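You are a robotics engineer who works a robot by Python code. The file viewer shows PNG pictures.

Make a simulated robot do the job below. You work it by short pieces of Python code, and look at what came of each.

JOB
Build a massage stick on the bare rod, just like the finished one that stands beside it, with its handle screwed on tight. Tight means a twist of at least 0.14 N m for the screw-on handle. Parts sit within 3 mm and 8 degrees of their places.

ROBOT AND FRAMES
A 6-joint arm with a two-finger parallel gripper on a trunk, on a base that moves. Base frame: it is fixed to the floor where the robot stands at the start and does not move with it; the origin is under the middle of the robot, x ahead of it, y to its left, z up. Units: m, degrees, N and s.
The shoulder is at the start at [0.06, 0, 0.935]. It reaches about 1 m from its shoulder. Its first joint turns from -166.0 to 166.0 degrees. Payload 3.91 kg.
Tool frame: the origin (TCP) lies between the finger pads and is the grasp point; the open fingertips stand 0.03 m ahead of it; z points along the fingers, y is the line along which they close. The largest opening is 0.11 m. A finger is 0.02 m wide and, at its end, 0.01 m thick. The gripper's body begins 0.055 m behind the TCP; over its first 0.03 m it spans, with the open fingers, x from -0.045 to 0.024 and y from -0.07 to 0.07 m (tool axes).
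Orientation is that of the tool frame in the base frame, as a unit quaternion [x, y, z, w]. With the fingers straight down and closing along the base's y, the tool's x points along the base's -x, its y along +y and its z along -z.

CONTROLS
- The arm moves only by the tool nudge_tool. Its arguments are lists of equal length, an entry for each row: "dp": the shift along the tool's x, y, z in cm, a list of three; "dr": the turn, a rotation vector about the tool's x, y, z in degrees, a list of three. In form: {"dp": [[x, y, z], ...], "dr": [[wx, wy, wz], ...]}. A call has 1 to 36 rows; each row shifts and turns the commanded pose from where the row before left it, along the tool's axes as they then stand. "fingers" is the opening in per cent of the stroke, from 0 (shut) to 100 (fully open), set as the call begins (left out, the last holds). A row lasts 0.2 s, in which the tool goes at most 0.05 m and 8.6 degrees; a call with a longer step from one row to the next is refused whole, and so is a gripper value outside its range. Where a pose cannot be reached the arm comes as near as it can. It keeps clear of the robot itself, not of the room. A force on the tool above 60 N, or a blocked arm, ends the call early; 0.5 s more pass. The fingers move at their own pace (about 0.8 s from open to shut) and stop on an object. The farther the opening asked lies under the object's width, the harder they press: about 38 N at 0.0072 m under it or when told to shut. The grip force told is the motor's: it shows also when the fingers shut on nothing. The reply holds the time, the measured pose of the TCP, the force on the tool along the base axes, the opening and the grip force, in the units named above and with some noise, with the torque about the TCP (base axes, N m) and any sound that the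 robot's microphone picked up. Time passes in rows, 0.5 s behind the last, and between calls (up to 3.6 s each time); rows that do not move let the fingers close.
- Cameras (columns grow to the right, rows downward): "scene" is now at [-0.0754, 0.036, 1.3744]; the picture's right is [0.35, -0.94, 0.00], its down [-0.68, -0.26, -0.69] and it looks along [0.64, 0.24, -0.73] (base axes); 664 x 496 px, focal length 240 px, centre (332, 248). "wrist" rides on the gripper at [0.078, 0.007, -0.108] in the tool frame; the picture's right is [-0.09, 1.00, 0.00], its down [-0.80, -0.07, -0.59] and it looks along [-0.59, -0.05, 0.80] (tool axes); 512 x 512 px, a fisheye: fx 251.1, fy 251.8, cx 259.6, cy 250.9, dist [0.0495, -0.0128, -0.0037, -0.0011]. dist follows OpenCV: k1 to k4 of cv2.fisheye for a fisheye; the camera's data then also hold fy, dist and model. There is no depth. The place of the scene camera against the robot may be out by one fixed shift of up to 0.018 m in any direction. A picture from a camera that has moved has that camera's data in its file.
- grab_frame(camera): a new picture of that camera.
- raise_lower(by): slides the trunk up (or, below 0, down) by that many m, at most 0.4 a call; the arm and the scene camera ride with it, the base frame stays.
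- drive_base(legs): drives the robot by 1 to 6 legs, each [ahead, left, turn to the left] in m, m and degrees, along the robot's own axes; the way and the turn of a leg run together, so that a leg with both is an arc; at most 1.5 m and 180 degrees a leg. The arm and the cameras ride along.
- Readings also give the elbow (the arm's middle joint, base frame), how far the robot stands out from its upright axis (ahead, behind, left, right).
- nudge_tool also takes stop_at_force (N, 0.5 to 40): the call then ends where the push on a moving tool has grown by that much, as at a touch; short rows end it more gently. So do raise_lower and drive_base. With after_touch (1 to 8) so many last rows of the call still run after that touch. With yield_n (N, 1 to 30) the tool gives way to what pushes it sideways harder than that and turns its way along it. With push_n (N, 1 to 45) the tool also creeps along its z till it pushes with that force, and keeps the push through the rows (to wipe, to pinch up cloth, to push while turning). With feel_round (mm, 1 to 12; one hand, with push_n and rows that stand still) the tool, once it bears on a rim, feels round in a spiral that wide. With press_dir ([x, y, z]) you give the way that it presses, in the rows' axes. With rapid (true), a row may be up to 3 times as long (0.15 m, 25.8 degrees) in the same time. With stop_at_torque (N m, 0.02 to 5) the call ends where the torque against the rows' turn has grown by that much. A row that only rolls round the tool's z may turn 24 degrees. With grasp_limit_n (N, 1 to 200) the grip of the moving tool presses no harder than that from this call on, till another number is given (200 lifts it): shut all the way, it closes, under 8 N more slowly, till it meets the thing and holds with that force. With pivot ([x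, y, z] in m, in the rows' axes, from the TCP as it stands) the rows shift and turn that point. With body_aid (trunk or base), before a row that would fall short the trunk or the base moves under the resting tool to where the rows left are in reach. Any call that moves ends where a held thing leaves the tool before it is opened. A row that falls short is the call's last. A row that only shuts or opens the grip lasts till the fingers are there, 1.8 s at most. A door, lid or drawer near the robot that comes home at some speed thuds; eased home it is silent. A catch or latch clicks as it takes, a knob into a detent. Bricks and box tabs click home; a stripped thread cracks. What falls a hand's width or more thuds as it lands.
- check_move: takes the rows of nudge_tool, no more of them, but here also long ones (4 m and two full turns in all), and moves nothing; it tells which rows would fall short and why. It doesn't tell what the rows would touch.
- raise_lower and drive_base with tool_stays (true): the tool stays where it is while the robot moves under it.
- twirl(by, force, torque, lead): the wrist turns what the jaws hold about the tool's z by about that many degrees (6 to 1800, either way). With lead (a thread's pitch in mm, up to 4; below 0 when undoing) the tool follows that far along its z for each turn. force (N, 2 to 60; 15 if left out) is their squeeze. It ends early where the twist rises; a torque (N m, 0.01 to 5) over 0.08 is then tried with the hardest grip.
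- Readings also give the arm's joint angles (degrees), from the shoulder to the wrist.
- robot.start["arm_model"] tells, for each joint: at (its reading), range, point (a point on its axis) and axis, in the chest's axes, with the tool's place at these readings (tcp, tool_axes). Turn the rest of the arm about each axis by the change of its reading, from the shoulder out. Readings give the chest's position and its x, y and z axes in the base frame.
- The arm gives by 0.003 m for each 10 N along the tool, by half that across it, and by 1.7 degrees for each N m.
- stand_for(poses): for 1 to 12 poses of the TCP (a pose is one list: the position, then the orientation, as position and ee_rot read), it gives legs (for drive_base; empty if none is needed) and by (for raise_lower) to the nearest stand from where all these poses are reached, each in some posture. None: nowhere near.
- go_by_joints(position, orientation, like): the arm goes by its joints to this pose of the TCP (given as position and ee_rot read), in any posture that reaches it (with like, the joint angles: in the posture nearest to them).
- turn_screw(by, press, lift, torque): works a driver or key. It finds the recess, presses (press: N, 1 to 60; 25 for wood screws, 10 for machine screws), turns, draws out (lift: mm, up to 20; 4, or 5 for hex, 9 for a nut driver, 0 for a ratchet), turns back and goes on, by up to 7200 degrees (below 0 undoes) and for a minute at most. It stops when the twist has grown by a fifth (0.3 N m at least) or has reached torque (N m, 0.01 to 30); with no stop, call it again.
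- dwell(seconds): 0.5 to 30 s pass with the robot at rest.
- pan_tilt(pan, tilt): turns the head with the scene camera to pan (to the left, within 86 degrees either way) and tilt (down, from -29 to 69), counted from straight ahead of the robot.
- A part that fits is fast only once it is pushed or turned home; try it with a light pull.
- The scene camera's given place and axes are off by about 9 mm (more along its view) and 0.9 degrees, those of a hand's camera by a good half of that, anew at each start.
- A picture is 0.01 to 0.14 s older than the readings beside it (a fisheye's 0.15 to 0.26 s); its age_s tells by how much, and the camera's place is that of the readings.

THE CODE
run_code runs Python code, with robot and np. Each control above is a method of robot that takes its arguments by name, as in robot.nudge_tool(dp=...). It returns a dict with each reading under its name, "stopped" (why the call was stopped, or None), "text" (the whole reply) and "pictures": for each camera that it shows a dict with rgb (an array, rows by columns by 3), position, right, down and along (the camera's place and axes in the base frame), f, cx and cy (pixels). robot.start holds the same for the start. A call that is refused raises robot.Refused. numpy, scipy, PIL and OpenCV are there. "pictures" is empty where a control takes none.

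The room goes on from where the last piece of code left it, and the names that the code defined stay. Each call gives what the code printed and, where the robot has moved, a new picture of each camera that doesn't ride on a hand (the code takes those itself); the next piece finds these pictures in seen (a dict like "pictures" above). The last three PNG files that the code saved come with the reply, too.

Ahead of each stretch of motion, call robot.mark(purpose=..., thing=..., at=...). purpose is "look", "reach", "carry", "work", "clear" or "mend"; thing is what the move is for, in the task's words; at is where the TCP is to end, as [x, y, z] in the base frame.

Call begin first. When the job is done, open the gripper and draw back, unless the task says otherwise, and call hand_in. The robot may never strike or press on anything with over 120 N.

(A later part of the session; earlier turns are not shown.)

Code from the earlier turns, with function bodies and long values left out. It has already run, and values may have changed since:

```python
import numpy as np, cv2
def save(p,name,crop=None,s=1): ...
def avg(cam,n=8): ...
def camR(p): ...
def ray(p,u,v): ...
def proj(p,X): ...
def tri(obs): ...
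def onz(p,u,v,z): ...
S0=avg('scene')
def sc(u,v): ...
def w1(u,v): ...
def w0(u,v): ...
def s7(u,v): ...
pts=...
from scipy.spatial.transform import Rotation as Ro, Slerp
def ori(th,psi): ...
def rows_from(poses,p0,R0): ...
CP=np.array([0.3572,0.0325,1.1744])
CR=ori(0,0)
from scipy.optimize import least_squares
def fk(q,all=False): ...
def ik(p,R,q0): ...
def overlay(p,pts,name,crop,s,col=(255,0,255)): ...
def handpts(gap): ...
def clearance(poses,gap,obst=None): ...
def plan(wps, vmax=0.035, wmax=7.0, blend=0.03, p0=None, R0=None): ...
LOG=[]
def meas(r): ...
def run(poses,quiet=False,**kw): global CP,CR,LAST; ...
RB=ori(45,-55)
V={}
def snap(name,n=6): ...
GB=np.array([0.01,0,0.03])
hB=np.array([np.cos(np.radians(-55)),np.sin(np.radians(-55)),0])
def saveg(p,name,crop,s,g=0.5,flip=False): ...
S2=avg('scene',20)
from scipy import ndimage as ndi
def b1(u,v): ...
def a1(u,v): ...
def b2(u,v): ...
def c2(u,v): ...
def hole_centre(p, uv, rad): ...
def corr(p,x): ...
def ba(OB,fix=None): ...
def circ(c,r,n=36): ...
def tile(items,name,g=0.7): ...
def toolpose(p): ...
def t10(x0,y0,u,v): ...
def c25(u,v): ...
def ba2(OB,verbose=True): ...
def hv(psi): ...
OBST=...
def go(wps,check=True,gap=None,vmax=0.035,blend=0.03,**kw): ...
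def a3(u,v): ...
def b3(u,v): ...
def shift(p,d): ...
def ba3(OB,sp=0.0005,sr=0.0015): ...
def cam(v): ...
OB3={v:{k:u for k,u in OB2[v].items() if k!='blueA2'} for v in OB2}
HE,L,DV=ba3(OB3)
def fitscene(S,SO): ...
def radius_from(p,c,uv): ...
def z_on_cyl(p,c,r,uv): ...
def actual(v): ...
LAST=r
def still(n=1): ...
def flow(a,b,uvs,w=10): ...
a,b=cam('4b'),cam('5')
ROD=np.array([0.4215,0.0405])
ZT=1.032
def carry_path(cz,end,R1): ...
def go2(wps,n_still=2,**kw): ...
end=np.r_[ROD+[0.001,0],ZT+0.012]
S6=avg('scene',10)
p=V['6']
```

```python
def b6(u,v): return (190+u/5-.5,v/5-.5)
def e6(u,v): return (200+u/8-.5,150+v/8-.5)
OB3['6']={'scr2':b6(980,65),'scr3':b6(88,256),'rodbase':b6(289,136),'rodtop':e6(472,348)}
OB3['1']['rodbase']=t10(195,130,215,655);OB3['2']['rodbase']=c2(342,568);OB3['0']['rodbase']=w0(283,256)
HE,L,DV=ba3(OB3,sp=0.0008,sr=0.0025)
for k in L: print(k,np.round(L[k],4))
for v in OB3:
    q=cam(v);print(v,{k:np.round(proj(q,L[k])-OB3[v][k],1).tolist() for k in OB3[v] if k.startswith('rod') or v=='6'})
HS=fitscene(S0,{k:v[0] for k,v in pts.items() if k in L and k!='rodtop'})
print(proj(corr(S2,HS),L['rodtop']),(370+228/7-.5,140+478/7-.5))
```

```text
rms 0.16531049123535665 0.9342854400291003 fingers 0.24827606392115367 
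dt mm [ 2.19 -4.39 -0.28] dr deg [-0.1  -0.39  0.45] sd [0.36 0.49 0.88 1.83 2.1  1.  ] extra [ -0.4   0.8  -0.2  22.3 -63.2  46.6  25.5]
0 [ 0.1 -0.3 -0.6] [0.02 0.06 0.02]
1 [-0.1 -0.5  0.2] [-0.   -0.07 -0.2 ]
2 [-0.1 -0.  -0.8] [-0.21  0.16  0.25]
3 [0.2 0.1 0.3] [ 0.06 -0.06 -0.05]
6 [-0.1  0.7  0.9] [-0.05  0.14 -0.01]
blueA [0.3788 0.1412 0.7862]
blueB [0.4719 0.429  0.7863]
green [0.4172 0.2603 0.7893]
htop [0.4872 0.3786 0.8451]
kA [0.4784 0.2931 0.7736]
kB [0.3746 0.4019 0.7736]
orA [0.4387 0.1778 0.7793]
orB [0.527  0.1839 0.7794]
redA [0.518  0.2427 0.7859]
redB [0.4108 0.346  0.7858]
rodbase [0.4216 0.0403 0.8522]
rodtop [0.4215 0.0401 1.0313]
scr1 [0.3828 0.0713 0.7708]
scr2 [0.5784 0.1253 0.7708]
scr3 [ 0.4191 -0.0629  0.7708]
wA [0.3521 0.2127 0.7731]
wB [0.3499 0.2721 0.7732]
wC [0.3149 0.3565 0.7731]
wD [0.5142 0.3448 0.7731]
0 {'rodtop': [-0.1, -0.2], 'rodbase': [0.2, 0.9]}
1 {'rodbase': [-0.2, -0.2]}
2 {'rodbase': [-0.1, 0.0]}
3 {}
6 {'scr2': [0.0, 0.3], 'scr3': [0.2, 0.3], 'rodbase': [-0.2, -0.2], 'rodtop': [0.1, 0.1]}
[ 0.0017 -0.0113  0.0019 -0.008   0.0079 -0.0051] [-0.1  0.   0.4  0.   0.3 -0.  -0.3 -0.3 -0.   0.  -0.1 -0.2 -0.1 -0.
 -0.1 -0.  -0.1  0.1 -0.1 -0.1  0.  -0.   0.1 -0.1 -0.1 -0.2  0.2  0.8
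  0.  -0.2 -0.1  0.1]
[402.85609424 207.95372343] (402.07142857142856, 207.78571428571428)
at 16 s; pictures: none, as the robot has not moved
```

```python
def samp(img,uv): return np.stack([ndi.map_coordinates(img[...,c],[uv[...,1],uv[...,0]],order=1,mode='nearest') for c in range(3)],-1)
def edge_fit(q,model,x0,prior,search=(3,2,1.2),show=None):
    # model(x)-> list of 3D polylines; fits image edges along the curves' normals
    img=np.asarray(q['rgb'],float);x=np.array(x0,float)
    for sr in search:
        U=[];N=[];Wt=[];idx=[]
        for j,c in enumerate(model(x)):
            uv=proj(q,c);t=np.gradient(uv,axis=0);t/=np.linalg.norm(t,axis=1)[:,None];n=np.c_[-t[:,1],t[:,0]]
            ds=np.arange(-sr,sr+.01,.1)
            g=np.linalg.norm(samp(img,uv[:,None]+(ds+.6)[None,:,None]*n[:,None])-samp(img,uv[:,None]+(ds-.6)[None,:,None]*n[:,None]),axis=-1)
            k=g.argmax(1);gm=g.max(1);w=np.clip(g-0.7*gm[:,None],0,None);d=(w*ds).sum(1)/np.maximum(w.sum(1),1e-6)
            U.append(uv+d[:,None]*n);N.append(n);Wt.append(np.clip(gm/25,0,1)*(k>0)*(k<len(ds)-1))
        U=np.vstack(U);N=np.vstack(N);Wt=np.concatenate(Wt)
        def f(x): return np.r_[((proj(q,np.vstack(model(x)))-U)*N).sum(1)*Wt/0.25,(x-np.array(x0))/np.array(prior)]
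        s=least_squares(f,x,x_scale=np.array(prior),loss='soft_l1');x=s.x
    sd=np.sqrt(np.diag(np.linalg.inv(s.jac.T@s.jac)))
    if show: overlay(q,np.vstack(model(x)),*show)
    return x,sd,np.sqrt(np.mean(s.fun[:len(Wt)]**2))*.25
def arc(c,r,a0,a1,n,R):
    a=np.radians(np.linspace(a0,a1,n));return c+r*(np.cos(a)[:,None]*R[:,0]+np.sin(a)[:,None]*R[:,1])
def partframe(tR,tilt):
    # x: level, away from the camera; y: the closing line; z: the part's axis
    y=tR[:,1];z=Ro.from_rotvec(y*tilt).apply(tR@np.array([-np.sqrt(.5),0,-np.sqrt(.5)]));return np.array([np.cross(y,z),y,z]).T
def held_disc(v,r,h,zb,name='a.png',rs=0.00005):
    q=cam(v);tp,tR=actual(v);F0=partframe(tR,0);c0=tp+tR@GB
    def model(x):
        F=partframe(tR,x[3]);c=c0+F0@x[:3];t=c+F[:,2]*x[4]
        return [arc(c,x[5],105,255,40,F),arc(t,x[5],-62,62,24,F),arc(t,x[5],110,250,24,F)]
    x,sd,rms=edge_fit(q,model,[0,0,zb,0,h,r],[.003,.002,.003,.05,.001,rs],show=(name,(215,185,305,265),10))
    print('in hand (ahead, side, up) mm',np.round(x[:3]*1000,2),'tilt',round(np.degrees(x[3]),2),'h',round(x[4]*1000,2),'r',round(x[5]*1000,2),'sd',np.round(sd*1000,2),'rms',round(rms,2))
    return c0+F0@x[:3],x
cb,x=held_disc('6',0.0151,0.0066,-0.0003)
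d=np.r_[L['rodtop'][:2]-cb[:2],0];print(cb,'to rod: ahead',d@hB*1000,'side',d@RB[:,1]*1000)
tp,tR=actual('6');print(tp+tR@GB,tp-CP,partframe(tR,x[3])[:,2])
```

```text
in hand (ahead, side, up) mm [-1.15 -0.16  0.17] tilt -0.91 h 8.14 r 15.1 sd [0.92 0.1  0.31 3.34 0.1  0.05] rms 0.16
[0.4184417  0.04006472 1.0445114 ] to rod: ahead 1.6817353954904888 side 2.543330745281435
[0.41923091 0.03921958 1.04434064] [-0.00323842 -0.00122738  0.00032764] [-0.00578882  0.01637632  0.99984914]
at 16 s; pictures: a.png
```

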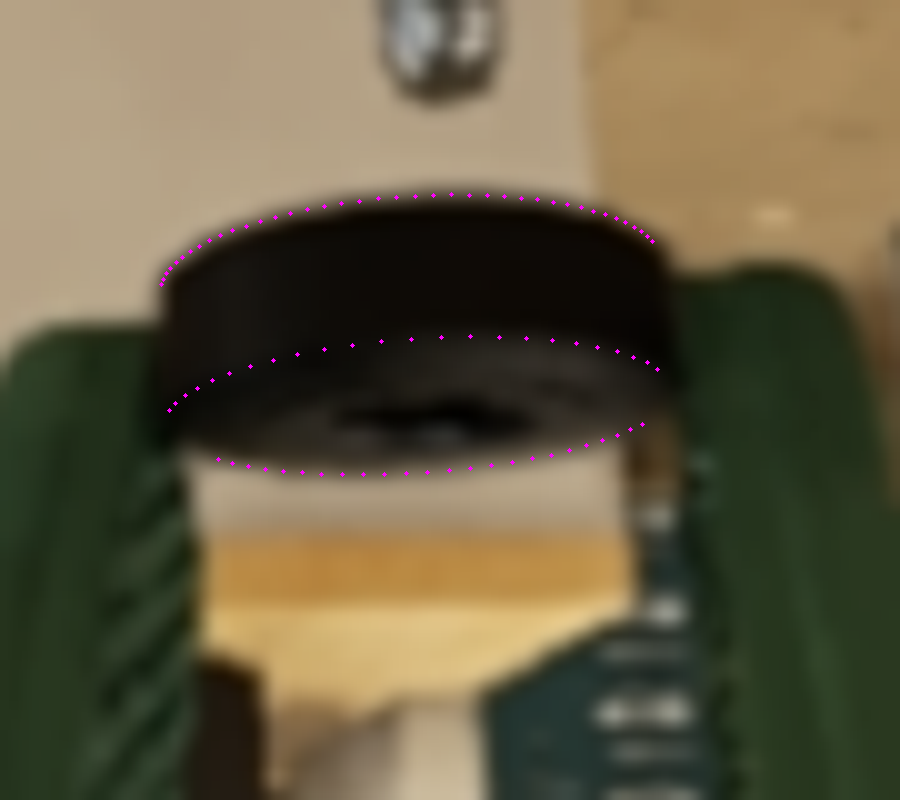

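```python
d=0.0025*RB[:,1]+0.0007*hB
p1=CP+d+[0,0,-0.006];p2=CP+d+[0,0,-0.042]
r=go2([(p1,RB),(p2,RB)],n_still=2,vmax=0.005,blend=0.002,stop_at_force=5)
print(r['text'])
p=snap('7');saveg(p,'a.png',(200,160,320,320),6,0.6)
```

```text
14 {'rod': 0.007}
t 18.8 pos [0.4172 0.0531 1.0293] err mm [ 0.4  0.2 -1. ] rot err [-0.21 -0.    0.43] F [0.4, -0.5, 1.0] M [0.01, 0.01, 0.01] gap 0.0302 37.9 stopped None
time_s: 18.8
position: [0.4172, 0.0531, 1.0293]
ee_rot: [0.423, 0.821, -0.177, 0.341]
ft_force: [0.4, -0.5, 1.0]
mean force: [-0.36, -0.24, -0.18]
moment: [0.01, 0.01, 0.01]
finger_gap: 0.0302
grip_force: 37.9
joint angles: [-40.0, 8.7, 0.0, 113.5, -48.4, 71.0, 116.6]
elbow: [0.0727, 0.0101, 1.3691]
joints allow a turn about the tool's z of: [50.0, -290.0]
trunk travel left (down, up): [-0.35, 0.19]
robot x, y, heading: [-0.0019, -0.0013, 0.1]
stands out: [0.453, 0.28, 0.28, 0.28]
chest position: [0.0003, 0.0006, 0.9339]
chest axes: [[1.0, 0.0, -0.0001], [0.0, 1.0, -0.0004], [0.0001, 0.0004, 1.0]]
head pan, tilt: [20.8, 46.6]
at 19 s; pictures: scene, a.png
```

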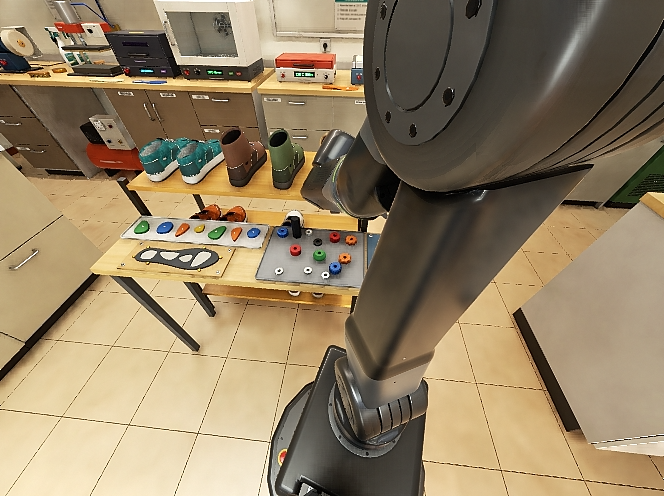

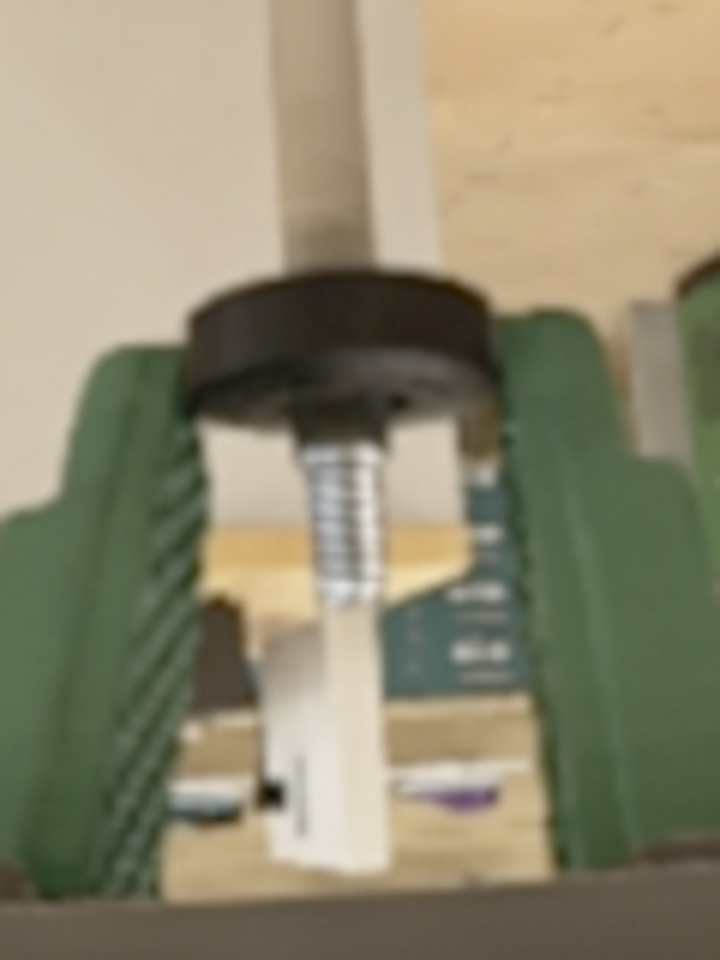

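```python
r=go2([(CP+[0,0,-0.149],RB)],n_still=2,vmax=0.01,stop_at_force=6)
print(r.get('mean force'),r['joint angles'])
p=snap('8');save(p,'b.png',None,2);saveg(p,'a.png',(200,140,320,300),6,0.5)
```

```text
20 {'rod': 0.007, 'sock': 0.0}
t 25.8 pos [0.4154 0.0518 0.8824] err mm [-1.4 -1.1  1.1] rot err [-0.33  0.13  0.19] F [-0.7, -0.8, 2.3] M [-0.08, 0.0, 0.0] gap 0.0302 37.7 stopped stopped in row 20: the force on the tool changed by as much as was asked; the commanded pose now lies on the row's line, as far along as the tool got
time_s: 25.8
position: [0.4154, 0.0518, 0.8824]
ee_rot: [0.424, 0.82, -0.179, 0.34]
ft_force: [-0.7, -0.8, 2.3]
mean force: [-1.09, 0.17, 4.94]
moment: [-0.08, 0.0, 0.0]
finger_gap: 0.0302
grip_force: 37.7
joint angles: [-37.2, 26.5, 0.0, 126.0, -63.8, 52.3, 143.9]
elbow: [0.1791, 0.0876, 1.3421]
joints allow a turn about the tool's z of: [20.0, -310.0]
trunk travel left (down, up): [-0.35, 0.19]
robot x, y, heading: [-0.0019, -0.0013, 0.1]
stands out: [0.453, 0.28, 0.28, 0.28]
chest position: [0.0005, 0.0008, 0.9339]
chest axes: [[1.0, 0.0, -0.0003], [0.0, 1.0, -0.0005], [0.0003, 0.0005, 1.0]]
head pan, tilt: [20.8, 46.6]
stopped in row 20: the force on the tool changed by as much as was asked; the commanded pose now lies on the row's line, as far along as the tool got
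[-1.09, 0.17, 4.94] [-37.2, 26.5, 0.0, 126.0, -63.8, 52.3, 143.9]
at 26 s; pictures: scene, b.png, a.png
```

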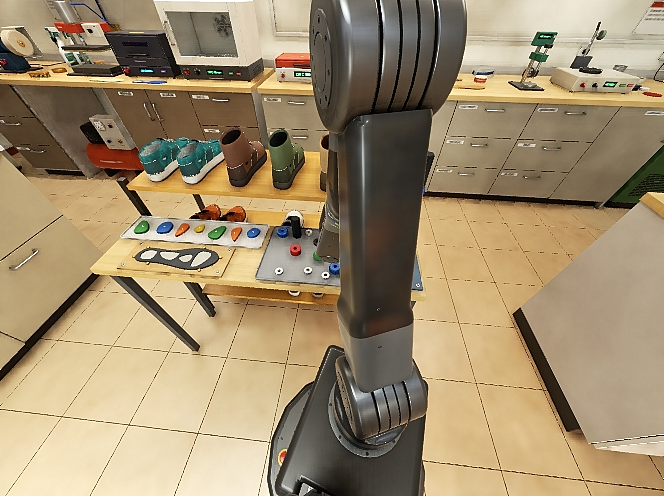

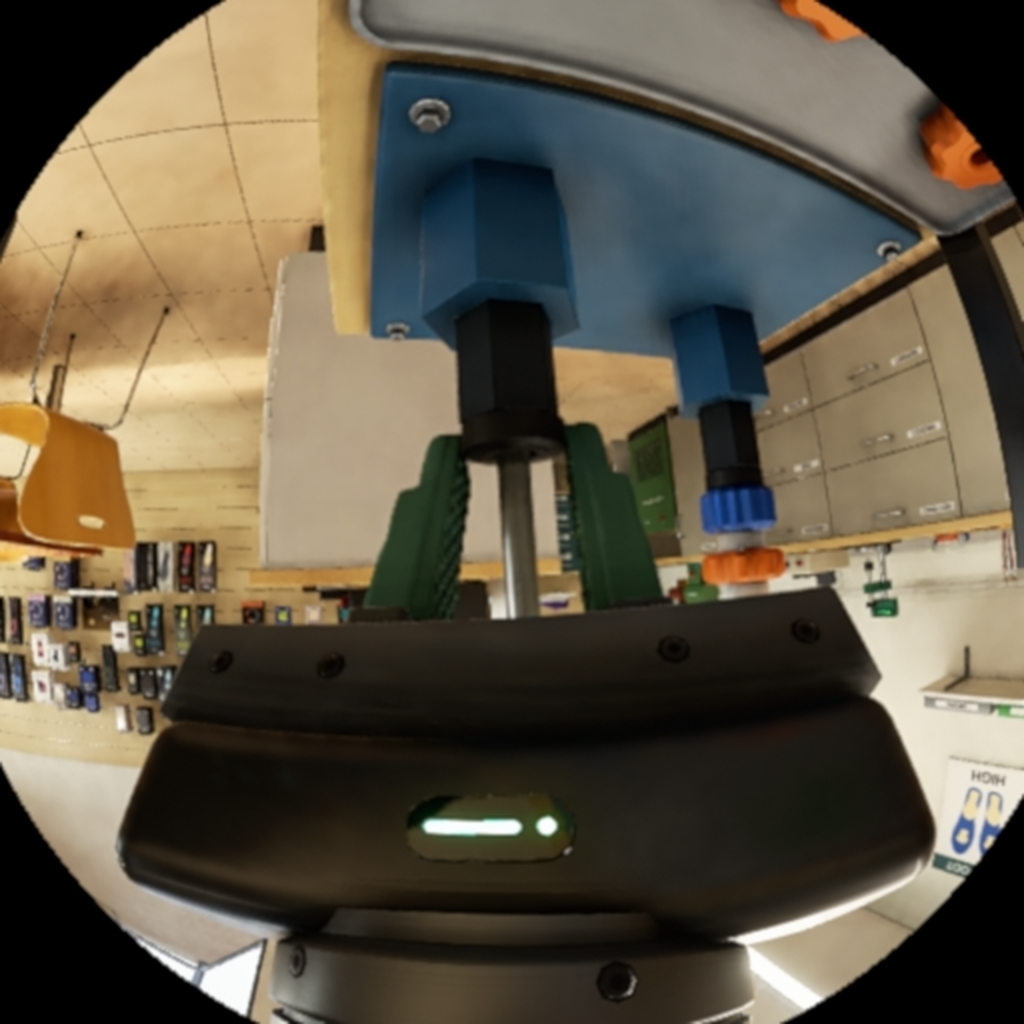

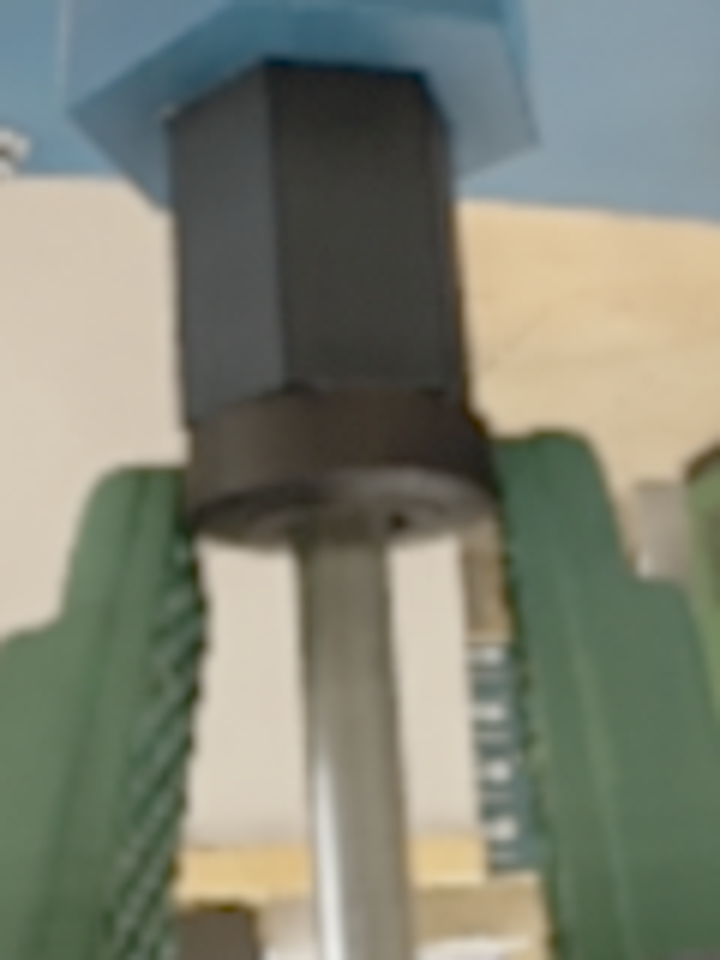

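```python
CP=np.array([CP[0],CP[1],0.8824]);RODCP=CP[:2].copy()   # commanded TCP xy that puts a centred part on the rod
PARTS={k:L[k].copy() for k in L};PARTS['blueA']=np.array([0.3863,0.1934,0.7862]);del OBST['sock'];OBST['sock']=(0.4215,0.0405,0.76,0.815,0.028)
OFF=np.array([-0.0012,0,0.0005])   # actual minus commanded
def leave_and_reach(key,name,gap_pct,R=None,hover=0.010):
    R=RB if R is None else R
    c=PARTS[key]
    robot.mark(purpose='clear',thing='massage stick',at=(CP-0.04*hB+[0,0,0.006]).tolist())
    run(still(1),fingers=gap_pct,quiet=True)
    robot.mark(purpose='reach',thing=name,at=(np.r_[c[:2],0.767]-R@GB-OFF).tolist())
    e=np.r_[c[:2],max(c[2]+hover,0.79)]-R@GB-OFF
    w=[(CP-0.045*hB+[0,0,0.004],CR),(e+[0,0,0.03]+0.012*hB,R),(e,R)]
    return go2(w,n_still=1,blend=0.015)
r=leave_and_reach('blueA','first blue roller',49)
p=snap('9');save(p,'b.png',None,2)
q=cam('9');overlay(q,np.vstack([circ(PARTS['blueA'],.0055,12),circ(PARTS['blueA'],.019),circ(PARTS['orA'],.0055,12),circ(PARTS['wA'],.0125),circ(PARTS['green'],.0055,12)]),'a.png',(190,120,400,260),5)
```

```text
9 {'rod': 0.019, 'green': 0.019}
t 28.7 pos [0.3781 0.2031 0.8226] err mm [-1.3 -1.9 -1.4] rot err [-0.46  0.08  0.4 ] F [-1.0, 0.6, -1.6] M [0.0, -0.01, 0.0] gap 0.0542 0.0 stopped None
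at 29 s; pictures: scene, b.png, a.png
```

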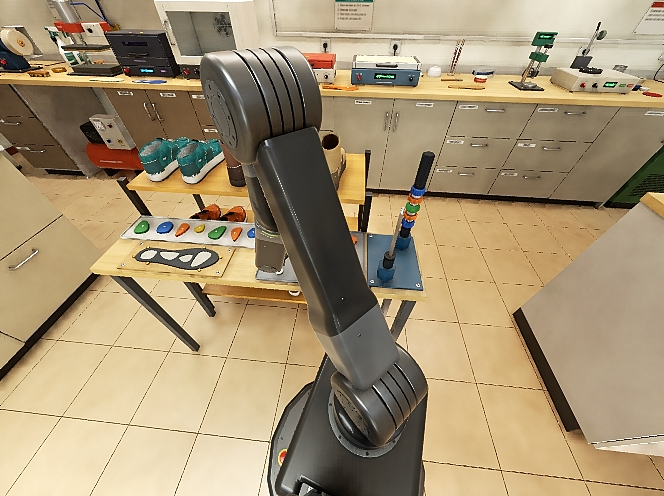

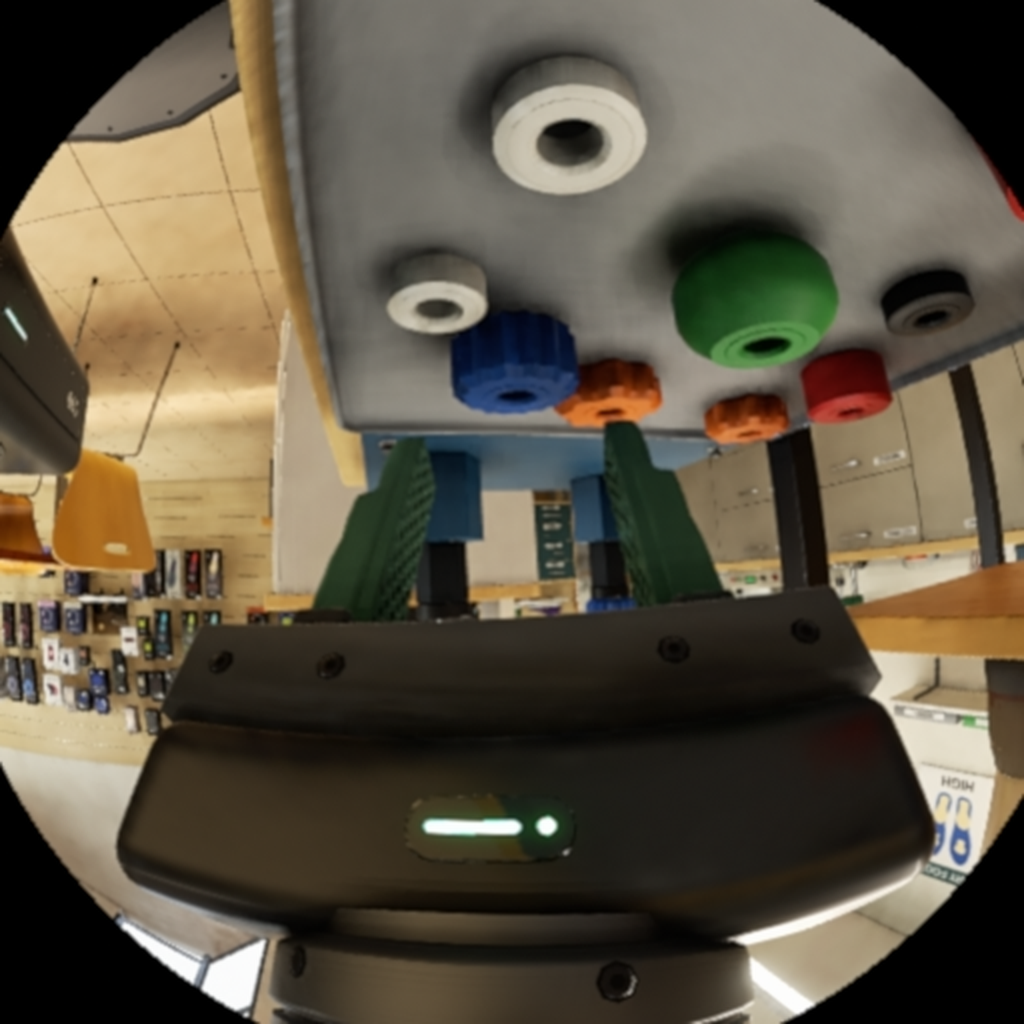

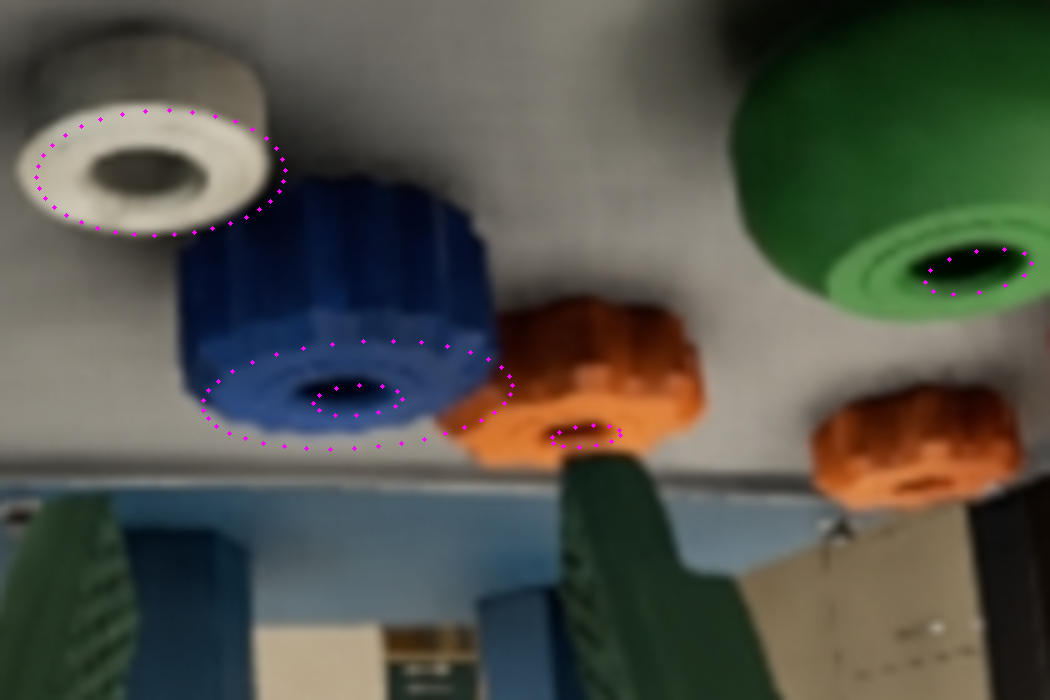

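```python
def find_hole(q,c,r=0.0055,sr=6):
    # slide a rim template (dark inside, face outside) over the picture
    g=np.asarray(q['rgb'],float).max(2)
    ins=proj(q,np.vstack([circ(c,r*.75,20),circ(c,r*.4,10)]));out=proj(q,np.vstack([circ(c,r*1.3,24),circ(c,r*1.6,24)]));uv=proj(q,c)
    best=np.zeros(2)
    for step,rng in((.5,sr),(.1,.6)):
        o=np.arange(-rng,rng+1e-6,step);D=np.stack(np.meshgrid(o,o),-1).reshape(-1,2)+best
        def m(P): U=P[None]+D[:,None];return ndi.map_coordinates(g,[U[...,1],U[...,0]],order=1,mode='nearest')
        a,b=m(ins),m(out);sc_=(b.mean(1)-a.mean(1))-0.3*b.std(1);k=sc_.argmax();best=D[k]
    return uv+best,sc_[k]
def pnp(v,keys,name='a.png',extra={},sp=0.0015,sr=0.004,crop=(100,20,500,280),s=2.7):
    q=corr(V[v],HE);obs=dict(extra)
    for k in keys:
        uv,sc_=find_hole(q,PARTS[k])
        if sc_>12: obs[k]=uv
        else: print('weak',k,round(sc_))
    ks=list(obs);X=np.array([PARTS[k] for k in ks]);U=np.array([obs[k] for k in ks])
    def f(d): return np.r_[(proj(corr(shift(V[v],d),HE),X)-U).ravel()/0.3,d[:3]/sp,d[3:]/sr]
    s_=least_squares(f,np.zeros(6),x_scale=.001,loss='soft_l1');DV[v]=s_.x
    print('pose fix',np.round(s_.x[:3]*1000,1),np.round(np.degrees(s_.x[3:]),2),{k:np.round(s_.fun[2*i:2*i+2]*.3,1).tolist() for i,k in enumerate(ks)})
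    tp,tR=actual(v);print('corner minus commanded corner mm',np.round((tp+tR@GB-V[v]['cp']-V[v]['cR']@GB)*1000,1),'rot',np.round(np.degrees(Ro.from_matrix(tR@V[v]['cR'].T).as_rotvec()),2))
    return obs
obs=pnp('9',['wA','wB','green','orA','orB','redA'])
q=cam('9');uv,sc_=find_hole(q,PARTS['blueA']);b=onz(q,*uv,PARTS['blueA'][2]);print(b,sc_)
overlay(q,np.vstack([circ(b,.0055,12),circ(b,.019)]+[circ(PARTS[k],.0055,12) for k in obs]),'a.png',(190,50,460,240),4)
```

```text
pose fix [ 0.9 -0.3  0.2] [ 0.04 -0.26  0.25] {'wA': [0.0, -0.4], 'wB': [-0.1, 0.4], 'green': [0.2, -0.4], 'orA': [0.0, 0.2], 'orB': [-0.7, -0.1], 'redA': [0.3, 0.3]}
corner minus commanded corner mm [-2.3 -2.5 -1. ] rot [-0.38 -0.1   0.54]
[0.385012   0.19458065 0.7862    ] 62.67108435836229
at 29 s; pictures: a.png
```

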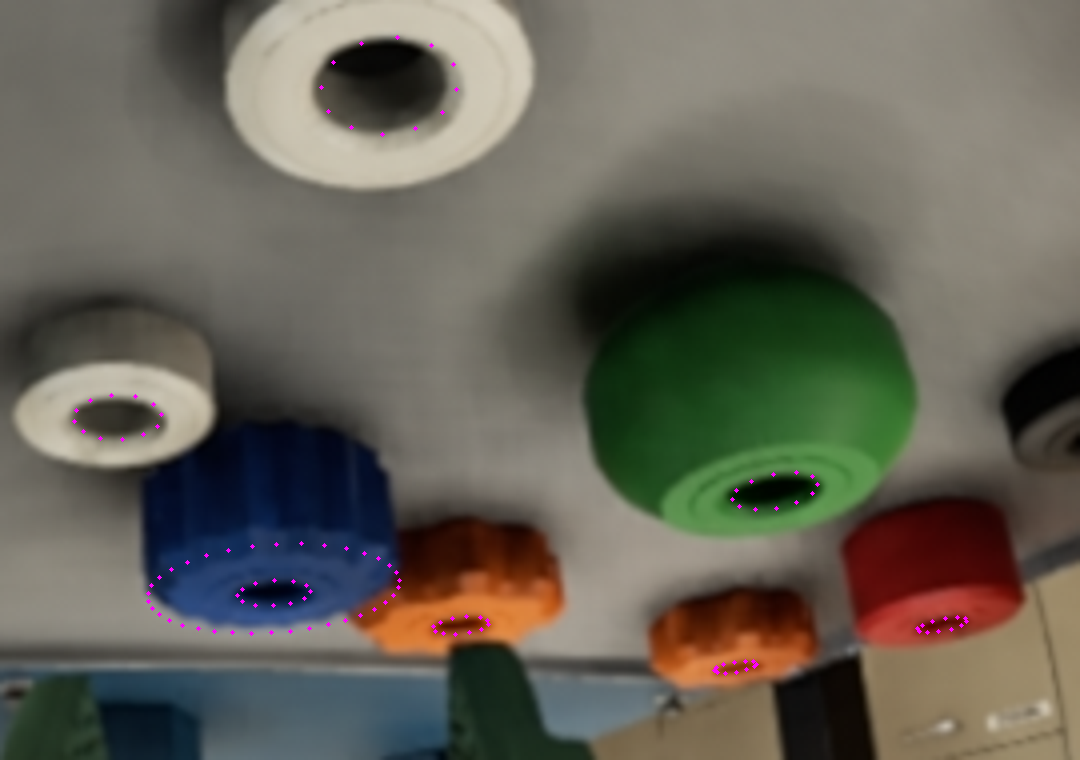

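```python
PARTS['blueA'][:2]=[0.3853,0.1943]
def grasp(v,key,zc,G=None):
    G=GB if G is None else G
    tp,tR=actual(v);d=np.r_[PARTS[key][:2],zc]-(tp+tR@G)
    tgt=CP+d;mid=np.r_[tgt[:2],CP[2]-0.008]
    r=go2([(mid,CR),(tgt,CR)],n_still=0,vmax=0.010,blend=0.004,stop_at_force=4)
    if r['stopped']: raise RuntimeError('touch')
    return run(still(1),fingers=0)
def to_rod(name,drop,zseat):
    # drop: how far the part's underside hangs below the fingertip corner
    robot.mark(purpose='carry',thing=name,at=(np.r_[ROD,zseat+drop]-RB@GB).tolist())
    end=np.r_[RODCP+(RB@GB)[:2],ZT+0.011+drop]
    return go2(carry_path(0,end,RB),n_still=1)
r=grasp('9','blueA',0.768)
if 0.033<r['finger_gap']<0.042:
    r=to_rod('first blue roller',0.0035,0.861)
    p=snap('10',10);save(p,'b.png',None,2);saveg(p,'a.png',(200,150,320,270),8,0.6)
```

```text
6 {'green': 0.0}
t 31.0 pos [0.3792 0.2061 0.7969] err mm [-0.3 -2.3 -0.4] rot err [-0.42  0.06  0.31] F [-0.1, 0.0, 1.2] M [0.0, 0.01, -0.03] gap 0.0542 0.1 stopped None
t 32.0 pos [0.3795 0.2059 0.7967] err mm [ 0.  -2.5 -0.6] rot err [-0.56  0.25  0.21] F [0.7, 0.5, -0.5] M [0.02, -0.02, -0.03] gap 0.0371 37.9 stopped None
15 {'rod': 0.018, 'green': 0.007}
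t 35.3 pos [0.4164 0.0514 1.0745] err mm [-0.4 -1.5 -0.3] rot err [-0.52  0.11  0.27] F [0.6, 0.4, -0.3] M [0.01, -0.01, -0.01] gap 0.0371 37.9 stopped None
at 35 s; pictures: scene, b.png, a.png
```

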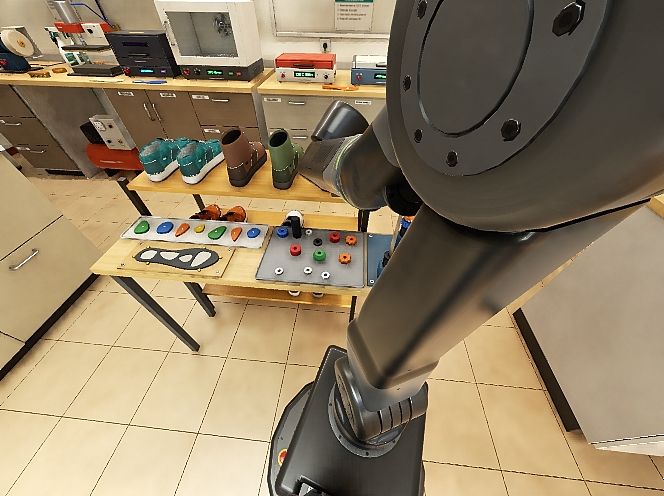

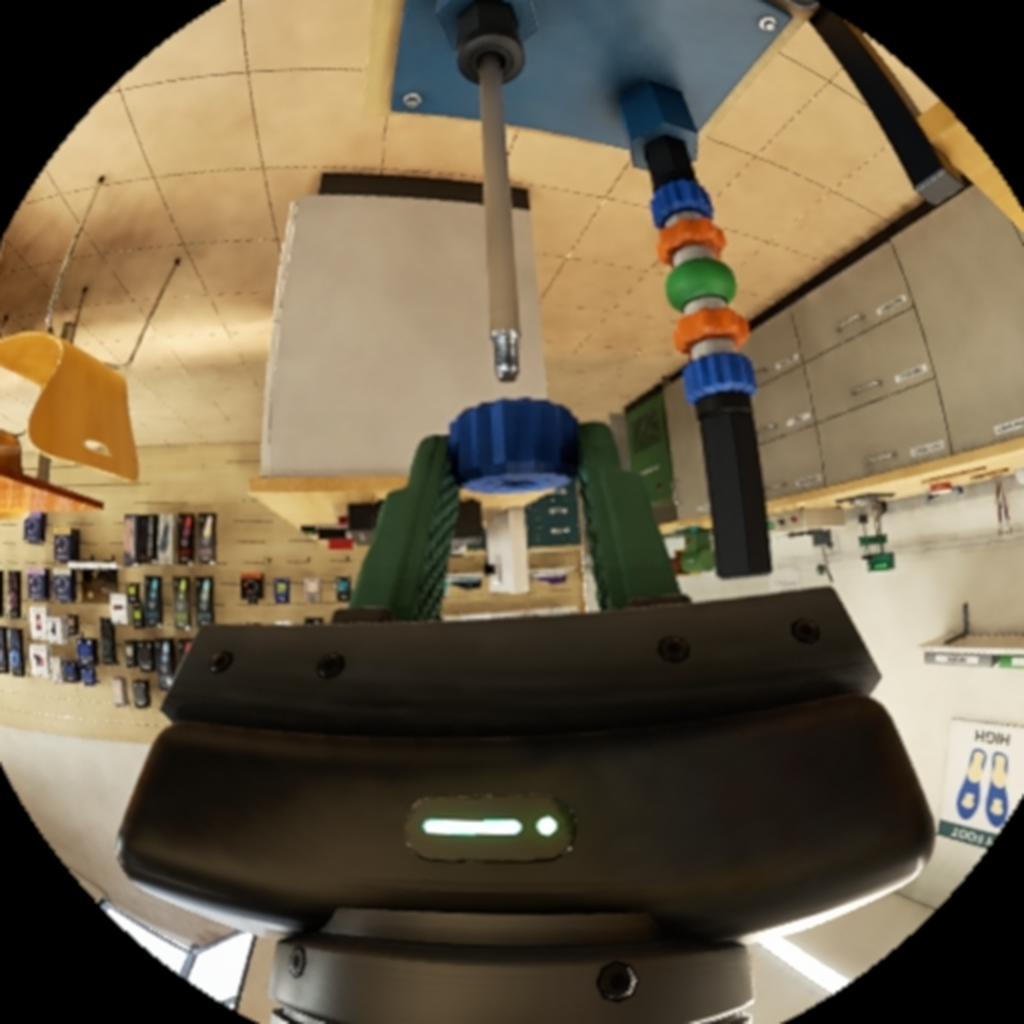

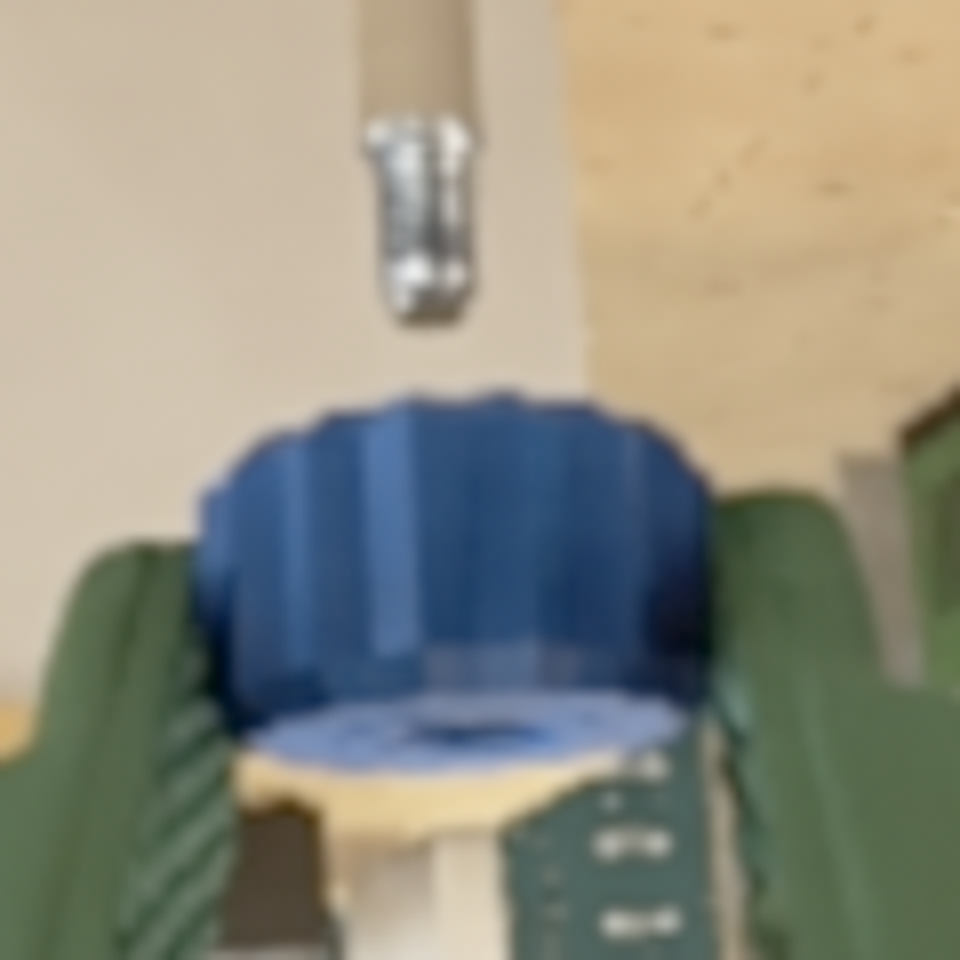

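```python
MG,e=tri([(cam('6'),(706.5/2-.5,288/2-.5)),(cam('1'),a1(498,995)),(cam('0'),w0(249,838))]);print('model green',MG,e)
q6=cam('6')
def on_vert(p,uv,xy,back=0.0):
    d=ray(p,*uv);t=((xy-p['position'][:2])@d[:2])/(d[:2]@d[:2])-back/np.linalg.norm(d[:2]);return p['position']+t*d
REF=[]
for uv,w in [((258,188),8)]: REF.append((uv,on_vert(q6,uv,L['rodtop'][:2],0.002),w))
for uv in [(207.3,50.7),(385.6,12.6)]: REF.append((uv,onz(q6,*uv,0.7708),7))
for uv in [(343,102),(349,122),(353,144),(358,167),(363,191),(374,288),(330,48)]: REF.append((uv,on_vert(q6,uv,MG[:2],0.012),13))
for uv in [(160,92),(447,152),(440,222),(458,322),(80,290),(125,297),(35,300),(50,92),(122,36)]:
    d=ray(q6,*uv);t=min(3.0,-q6['position'][2]/d[2]) if d[2]<0 else 3.0;REF.append((uv,q6['position']+t*d,10))
def track(a,b,uv,uv1,w):
    A=np.asarray(a['rgb'],np.float32);B=np.asarray(b['rgb'],np.float32)
    T=cv2.getRectSubPix(A,(2*w+1,2*w+1),(float(uv[0]),float(uv[1])));s=7
    S=cv2.getRectSubPix(B,(2*(w+s)+1,2*(w+s)+1),(float(uv1[0]),float(uv1[1])))
    T=cv2.resize(T,None,fx=4,fy=4,interpolation=cv2.INTER_CUBIC);S=cv2.resize(S,None,fx=4,fy=4,interpolation=cv2.INTER_CUBIC)
    m=cv2.matchTemplate(S,T,cv2.TM_CCOEFF_NORMED);_,mx,_,(i,j)=cv2.minMaxLoc(m)
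    def sub(a,b,c): return 0.5*(a-c)/(a-2*b+c) if a-2*b+c<0 else 0
    di=sub(*m[j,i-1:i+2]) if 0<i<m.shape[1]-1 else 0;dj=sub(*m[j-1:j+2,i]) if 0<j<m.shape[0]-1 else 0
    return np.array(uv1)+np.array([i+di,j+dj])/4-s,mx
def rodpose(v):
    q=corr(V[v],HE);X=[];U=[]
    for uv,P,w in REF:
        u1=proj(q,P)
        if u1[1]<4: continue
        u,c=track(V['6'],V[v],uv,u1,w)
        if c>0.75: X.append(P);U.append(u)
    X=np.array(X);U=np.array(U)
    def f(d): return np.r_[(proj(corr(shift(V[v],d),HE),X)-U).ravel()/0.2,d[:3]/0.002,d[3:]/0.005]
    s_=least_squares(f,np.zeros(6),x_scale=.001,loss='cauchy');DV[v]=s_.x
    tp,tR=actual(v);c=tp+tR@GB;e=np.r_[L['rodtop'][:2]-c[:2],0]
    print(len(X),'features, median res',round(np.median(np.abs(s_.fun[:-6]))*.2,2),'first',np.round(s_.fun[:2]*.2,1),'| corner',np.round(c,4),'rod is ahead %.2f side %.2f mm'%(e@hB*1000,e@RB[:,1]*1000),'rot',np.round(np.degrees(Ro.from_matrix(tR@RB.T).as_rotvec()),2))
    return e,c
rodpose('10')
tp,tR=actual('6');print('V6 rot',np.round(np.degrees(Ro.from_matrix(tR@RB.T).as_rotvec()),2))
q=cam('10');tp,tR=actual('10');F=partframe(tR,0);c0=tp+tR@GB
overlay(q,np.vstack([arc(c0-F[:,2]*.002,.019,90,270,25,F),arc(c0+F[:,2]*.0182,.0055,0,360,13,F),arc(c0+F[:,2]*.018,.0165,0,360,37,F),[L['rodtop']]]),'a.png',(210,170,310,260),9)
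```

```text
model green [0.57179356 0.01568658 0.93319691] [array([-0.7,  0.2]), array([ 0.3, -0.2]), array([0.2, 0.2])]
19 features, median res 0.05 first [ 0. -0.] | corner [0.4218 0.0414 1.0477] rod is ahead 0.85 side -0.92 mm rot [-0.4   0.32  0.3 ]
V6 rot [-0.2   0.19  0.32]
at 35 s; pictures: a.png
```

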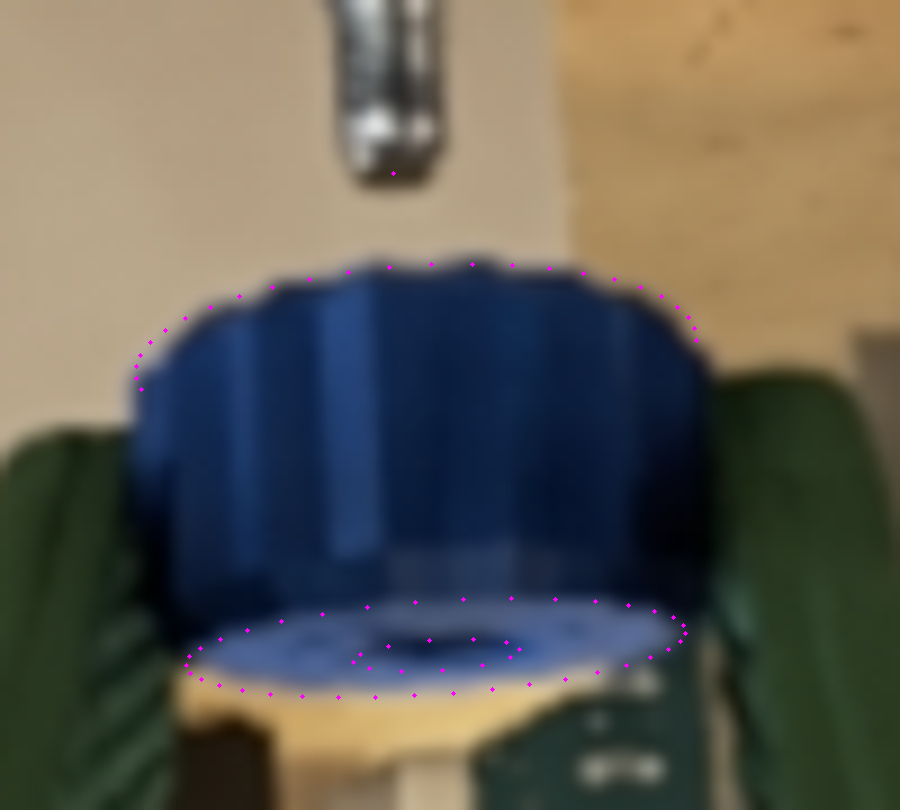

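```python
OBST['model']=(0.572,0.016,0.76,1.11,0.028)
def lower(e,zc,zend,force=6):
    # e: level correction; zc: true corner height now; zend: corner height at the seat
    global CP
    D=zc-zend;zs=[0.004,0.008,0.012,0.016,0.021,0.026,0.031]
    zs=[z for z in zs if z<D-0.006]
    n=int(np.ceil((D-0.006-zs[-1])/0.02));zs+=list(np.linspace(zs[-1],D-0.006,n+1)[1:]);zs+=list(D+np.array([-0.003,-0.001,0.0005,0.0015,0.0025]))
    p0=CP.copy();path=[(p0+e*min(1,(i+1)/2)-[0,0,z],CR) for i,z in enumerate(zs)]
    mp0=np.array(LAST['position'])
    dp,dr=rows_from(path,CP,CR);r=robot.nudge_tool(dp=dp,dr=dr,stop_at_force=force);LOG.append(r);globals()['LAST']=r
    went=mp0[2]-r['position'][2];CP=path[-1][0].copy()
    if r['stopped']: CP[2]=p0[2]-went
    print('t',r['time_s'],'went',round(went,4),'of',round(D,4),'corner now',round(zc-went,4),'pos',r['position'],'F',r['ft_force'],r['moment'],'gap',r['finger_gap'],'|',(r['stopped'] or '')[:40],'of',len(path),'rows')
    for l in r['text'].split('\n'):
        if 'hear' in l or 'sound' in l: print(l)
    return r
e,c=rodpose('10')
r=lower(e,c[2],0.8645)
p=snap('11');save(p,'b.png',None,2)
```

```text
19 features, median res 0.05 first [ 0. -0.] | corner [0.4218 0.0414 1.0477] rod is ahead 0.85 side -0.92 mm rot [-0.4   0.32  0.3 ]
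t 43.7 went 0.1784 of 0.1832 corner now 0.8693 pos [0.4168, 0.052, 0.8961] F [-1.8, 2.1, 1.3] [0.05, 0.02, -0.03] gap 0.0371 | stopped in row 18: the force on the tool of 20 rows
at 44 s; pictures: scene, b.png
```

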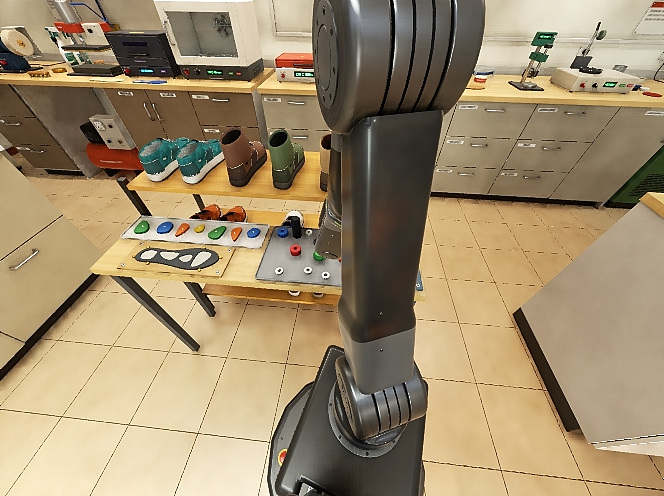

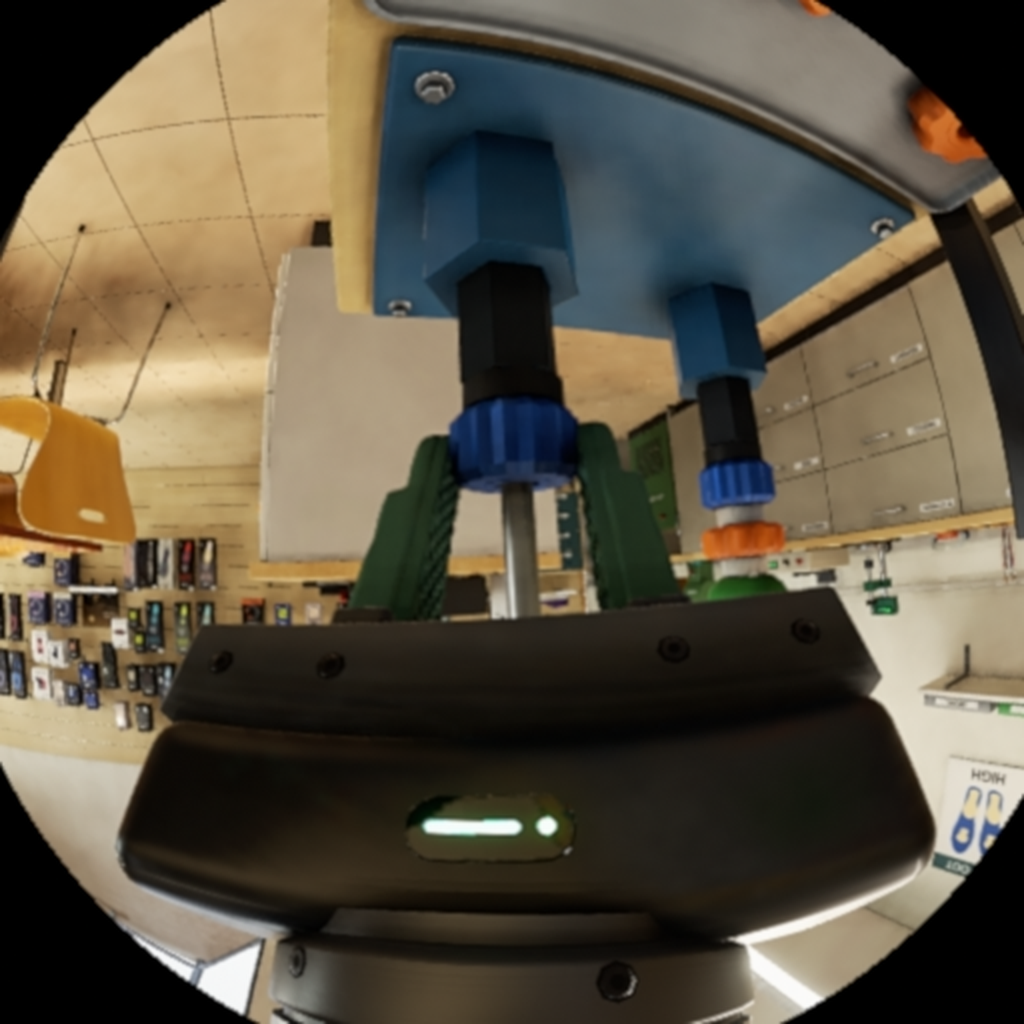

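```python
q=cam('9');saveg(V['9'],'a.png',(110,0,260,240),4.5,0.7)
saveg(V['1'],'b.png',(215,0,395,125),6,0.7)
for k in('wA','wB','wC'): print(k,PARTS[k])
```

```text
wA [0.35211965 0.21271855 0.773109  ]
wB [0.3498873 0.2721385 0.7731587]
wC [0.31488011 0.35651993 0.77314869]
at 44 s; pictures: a.png, b.png
```

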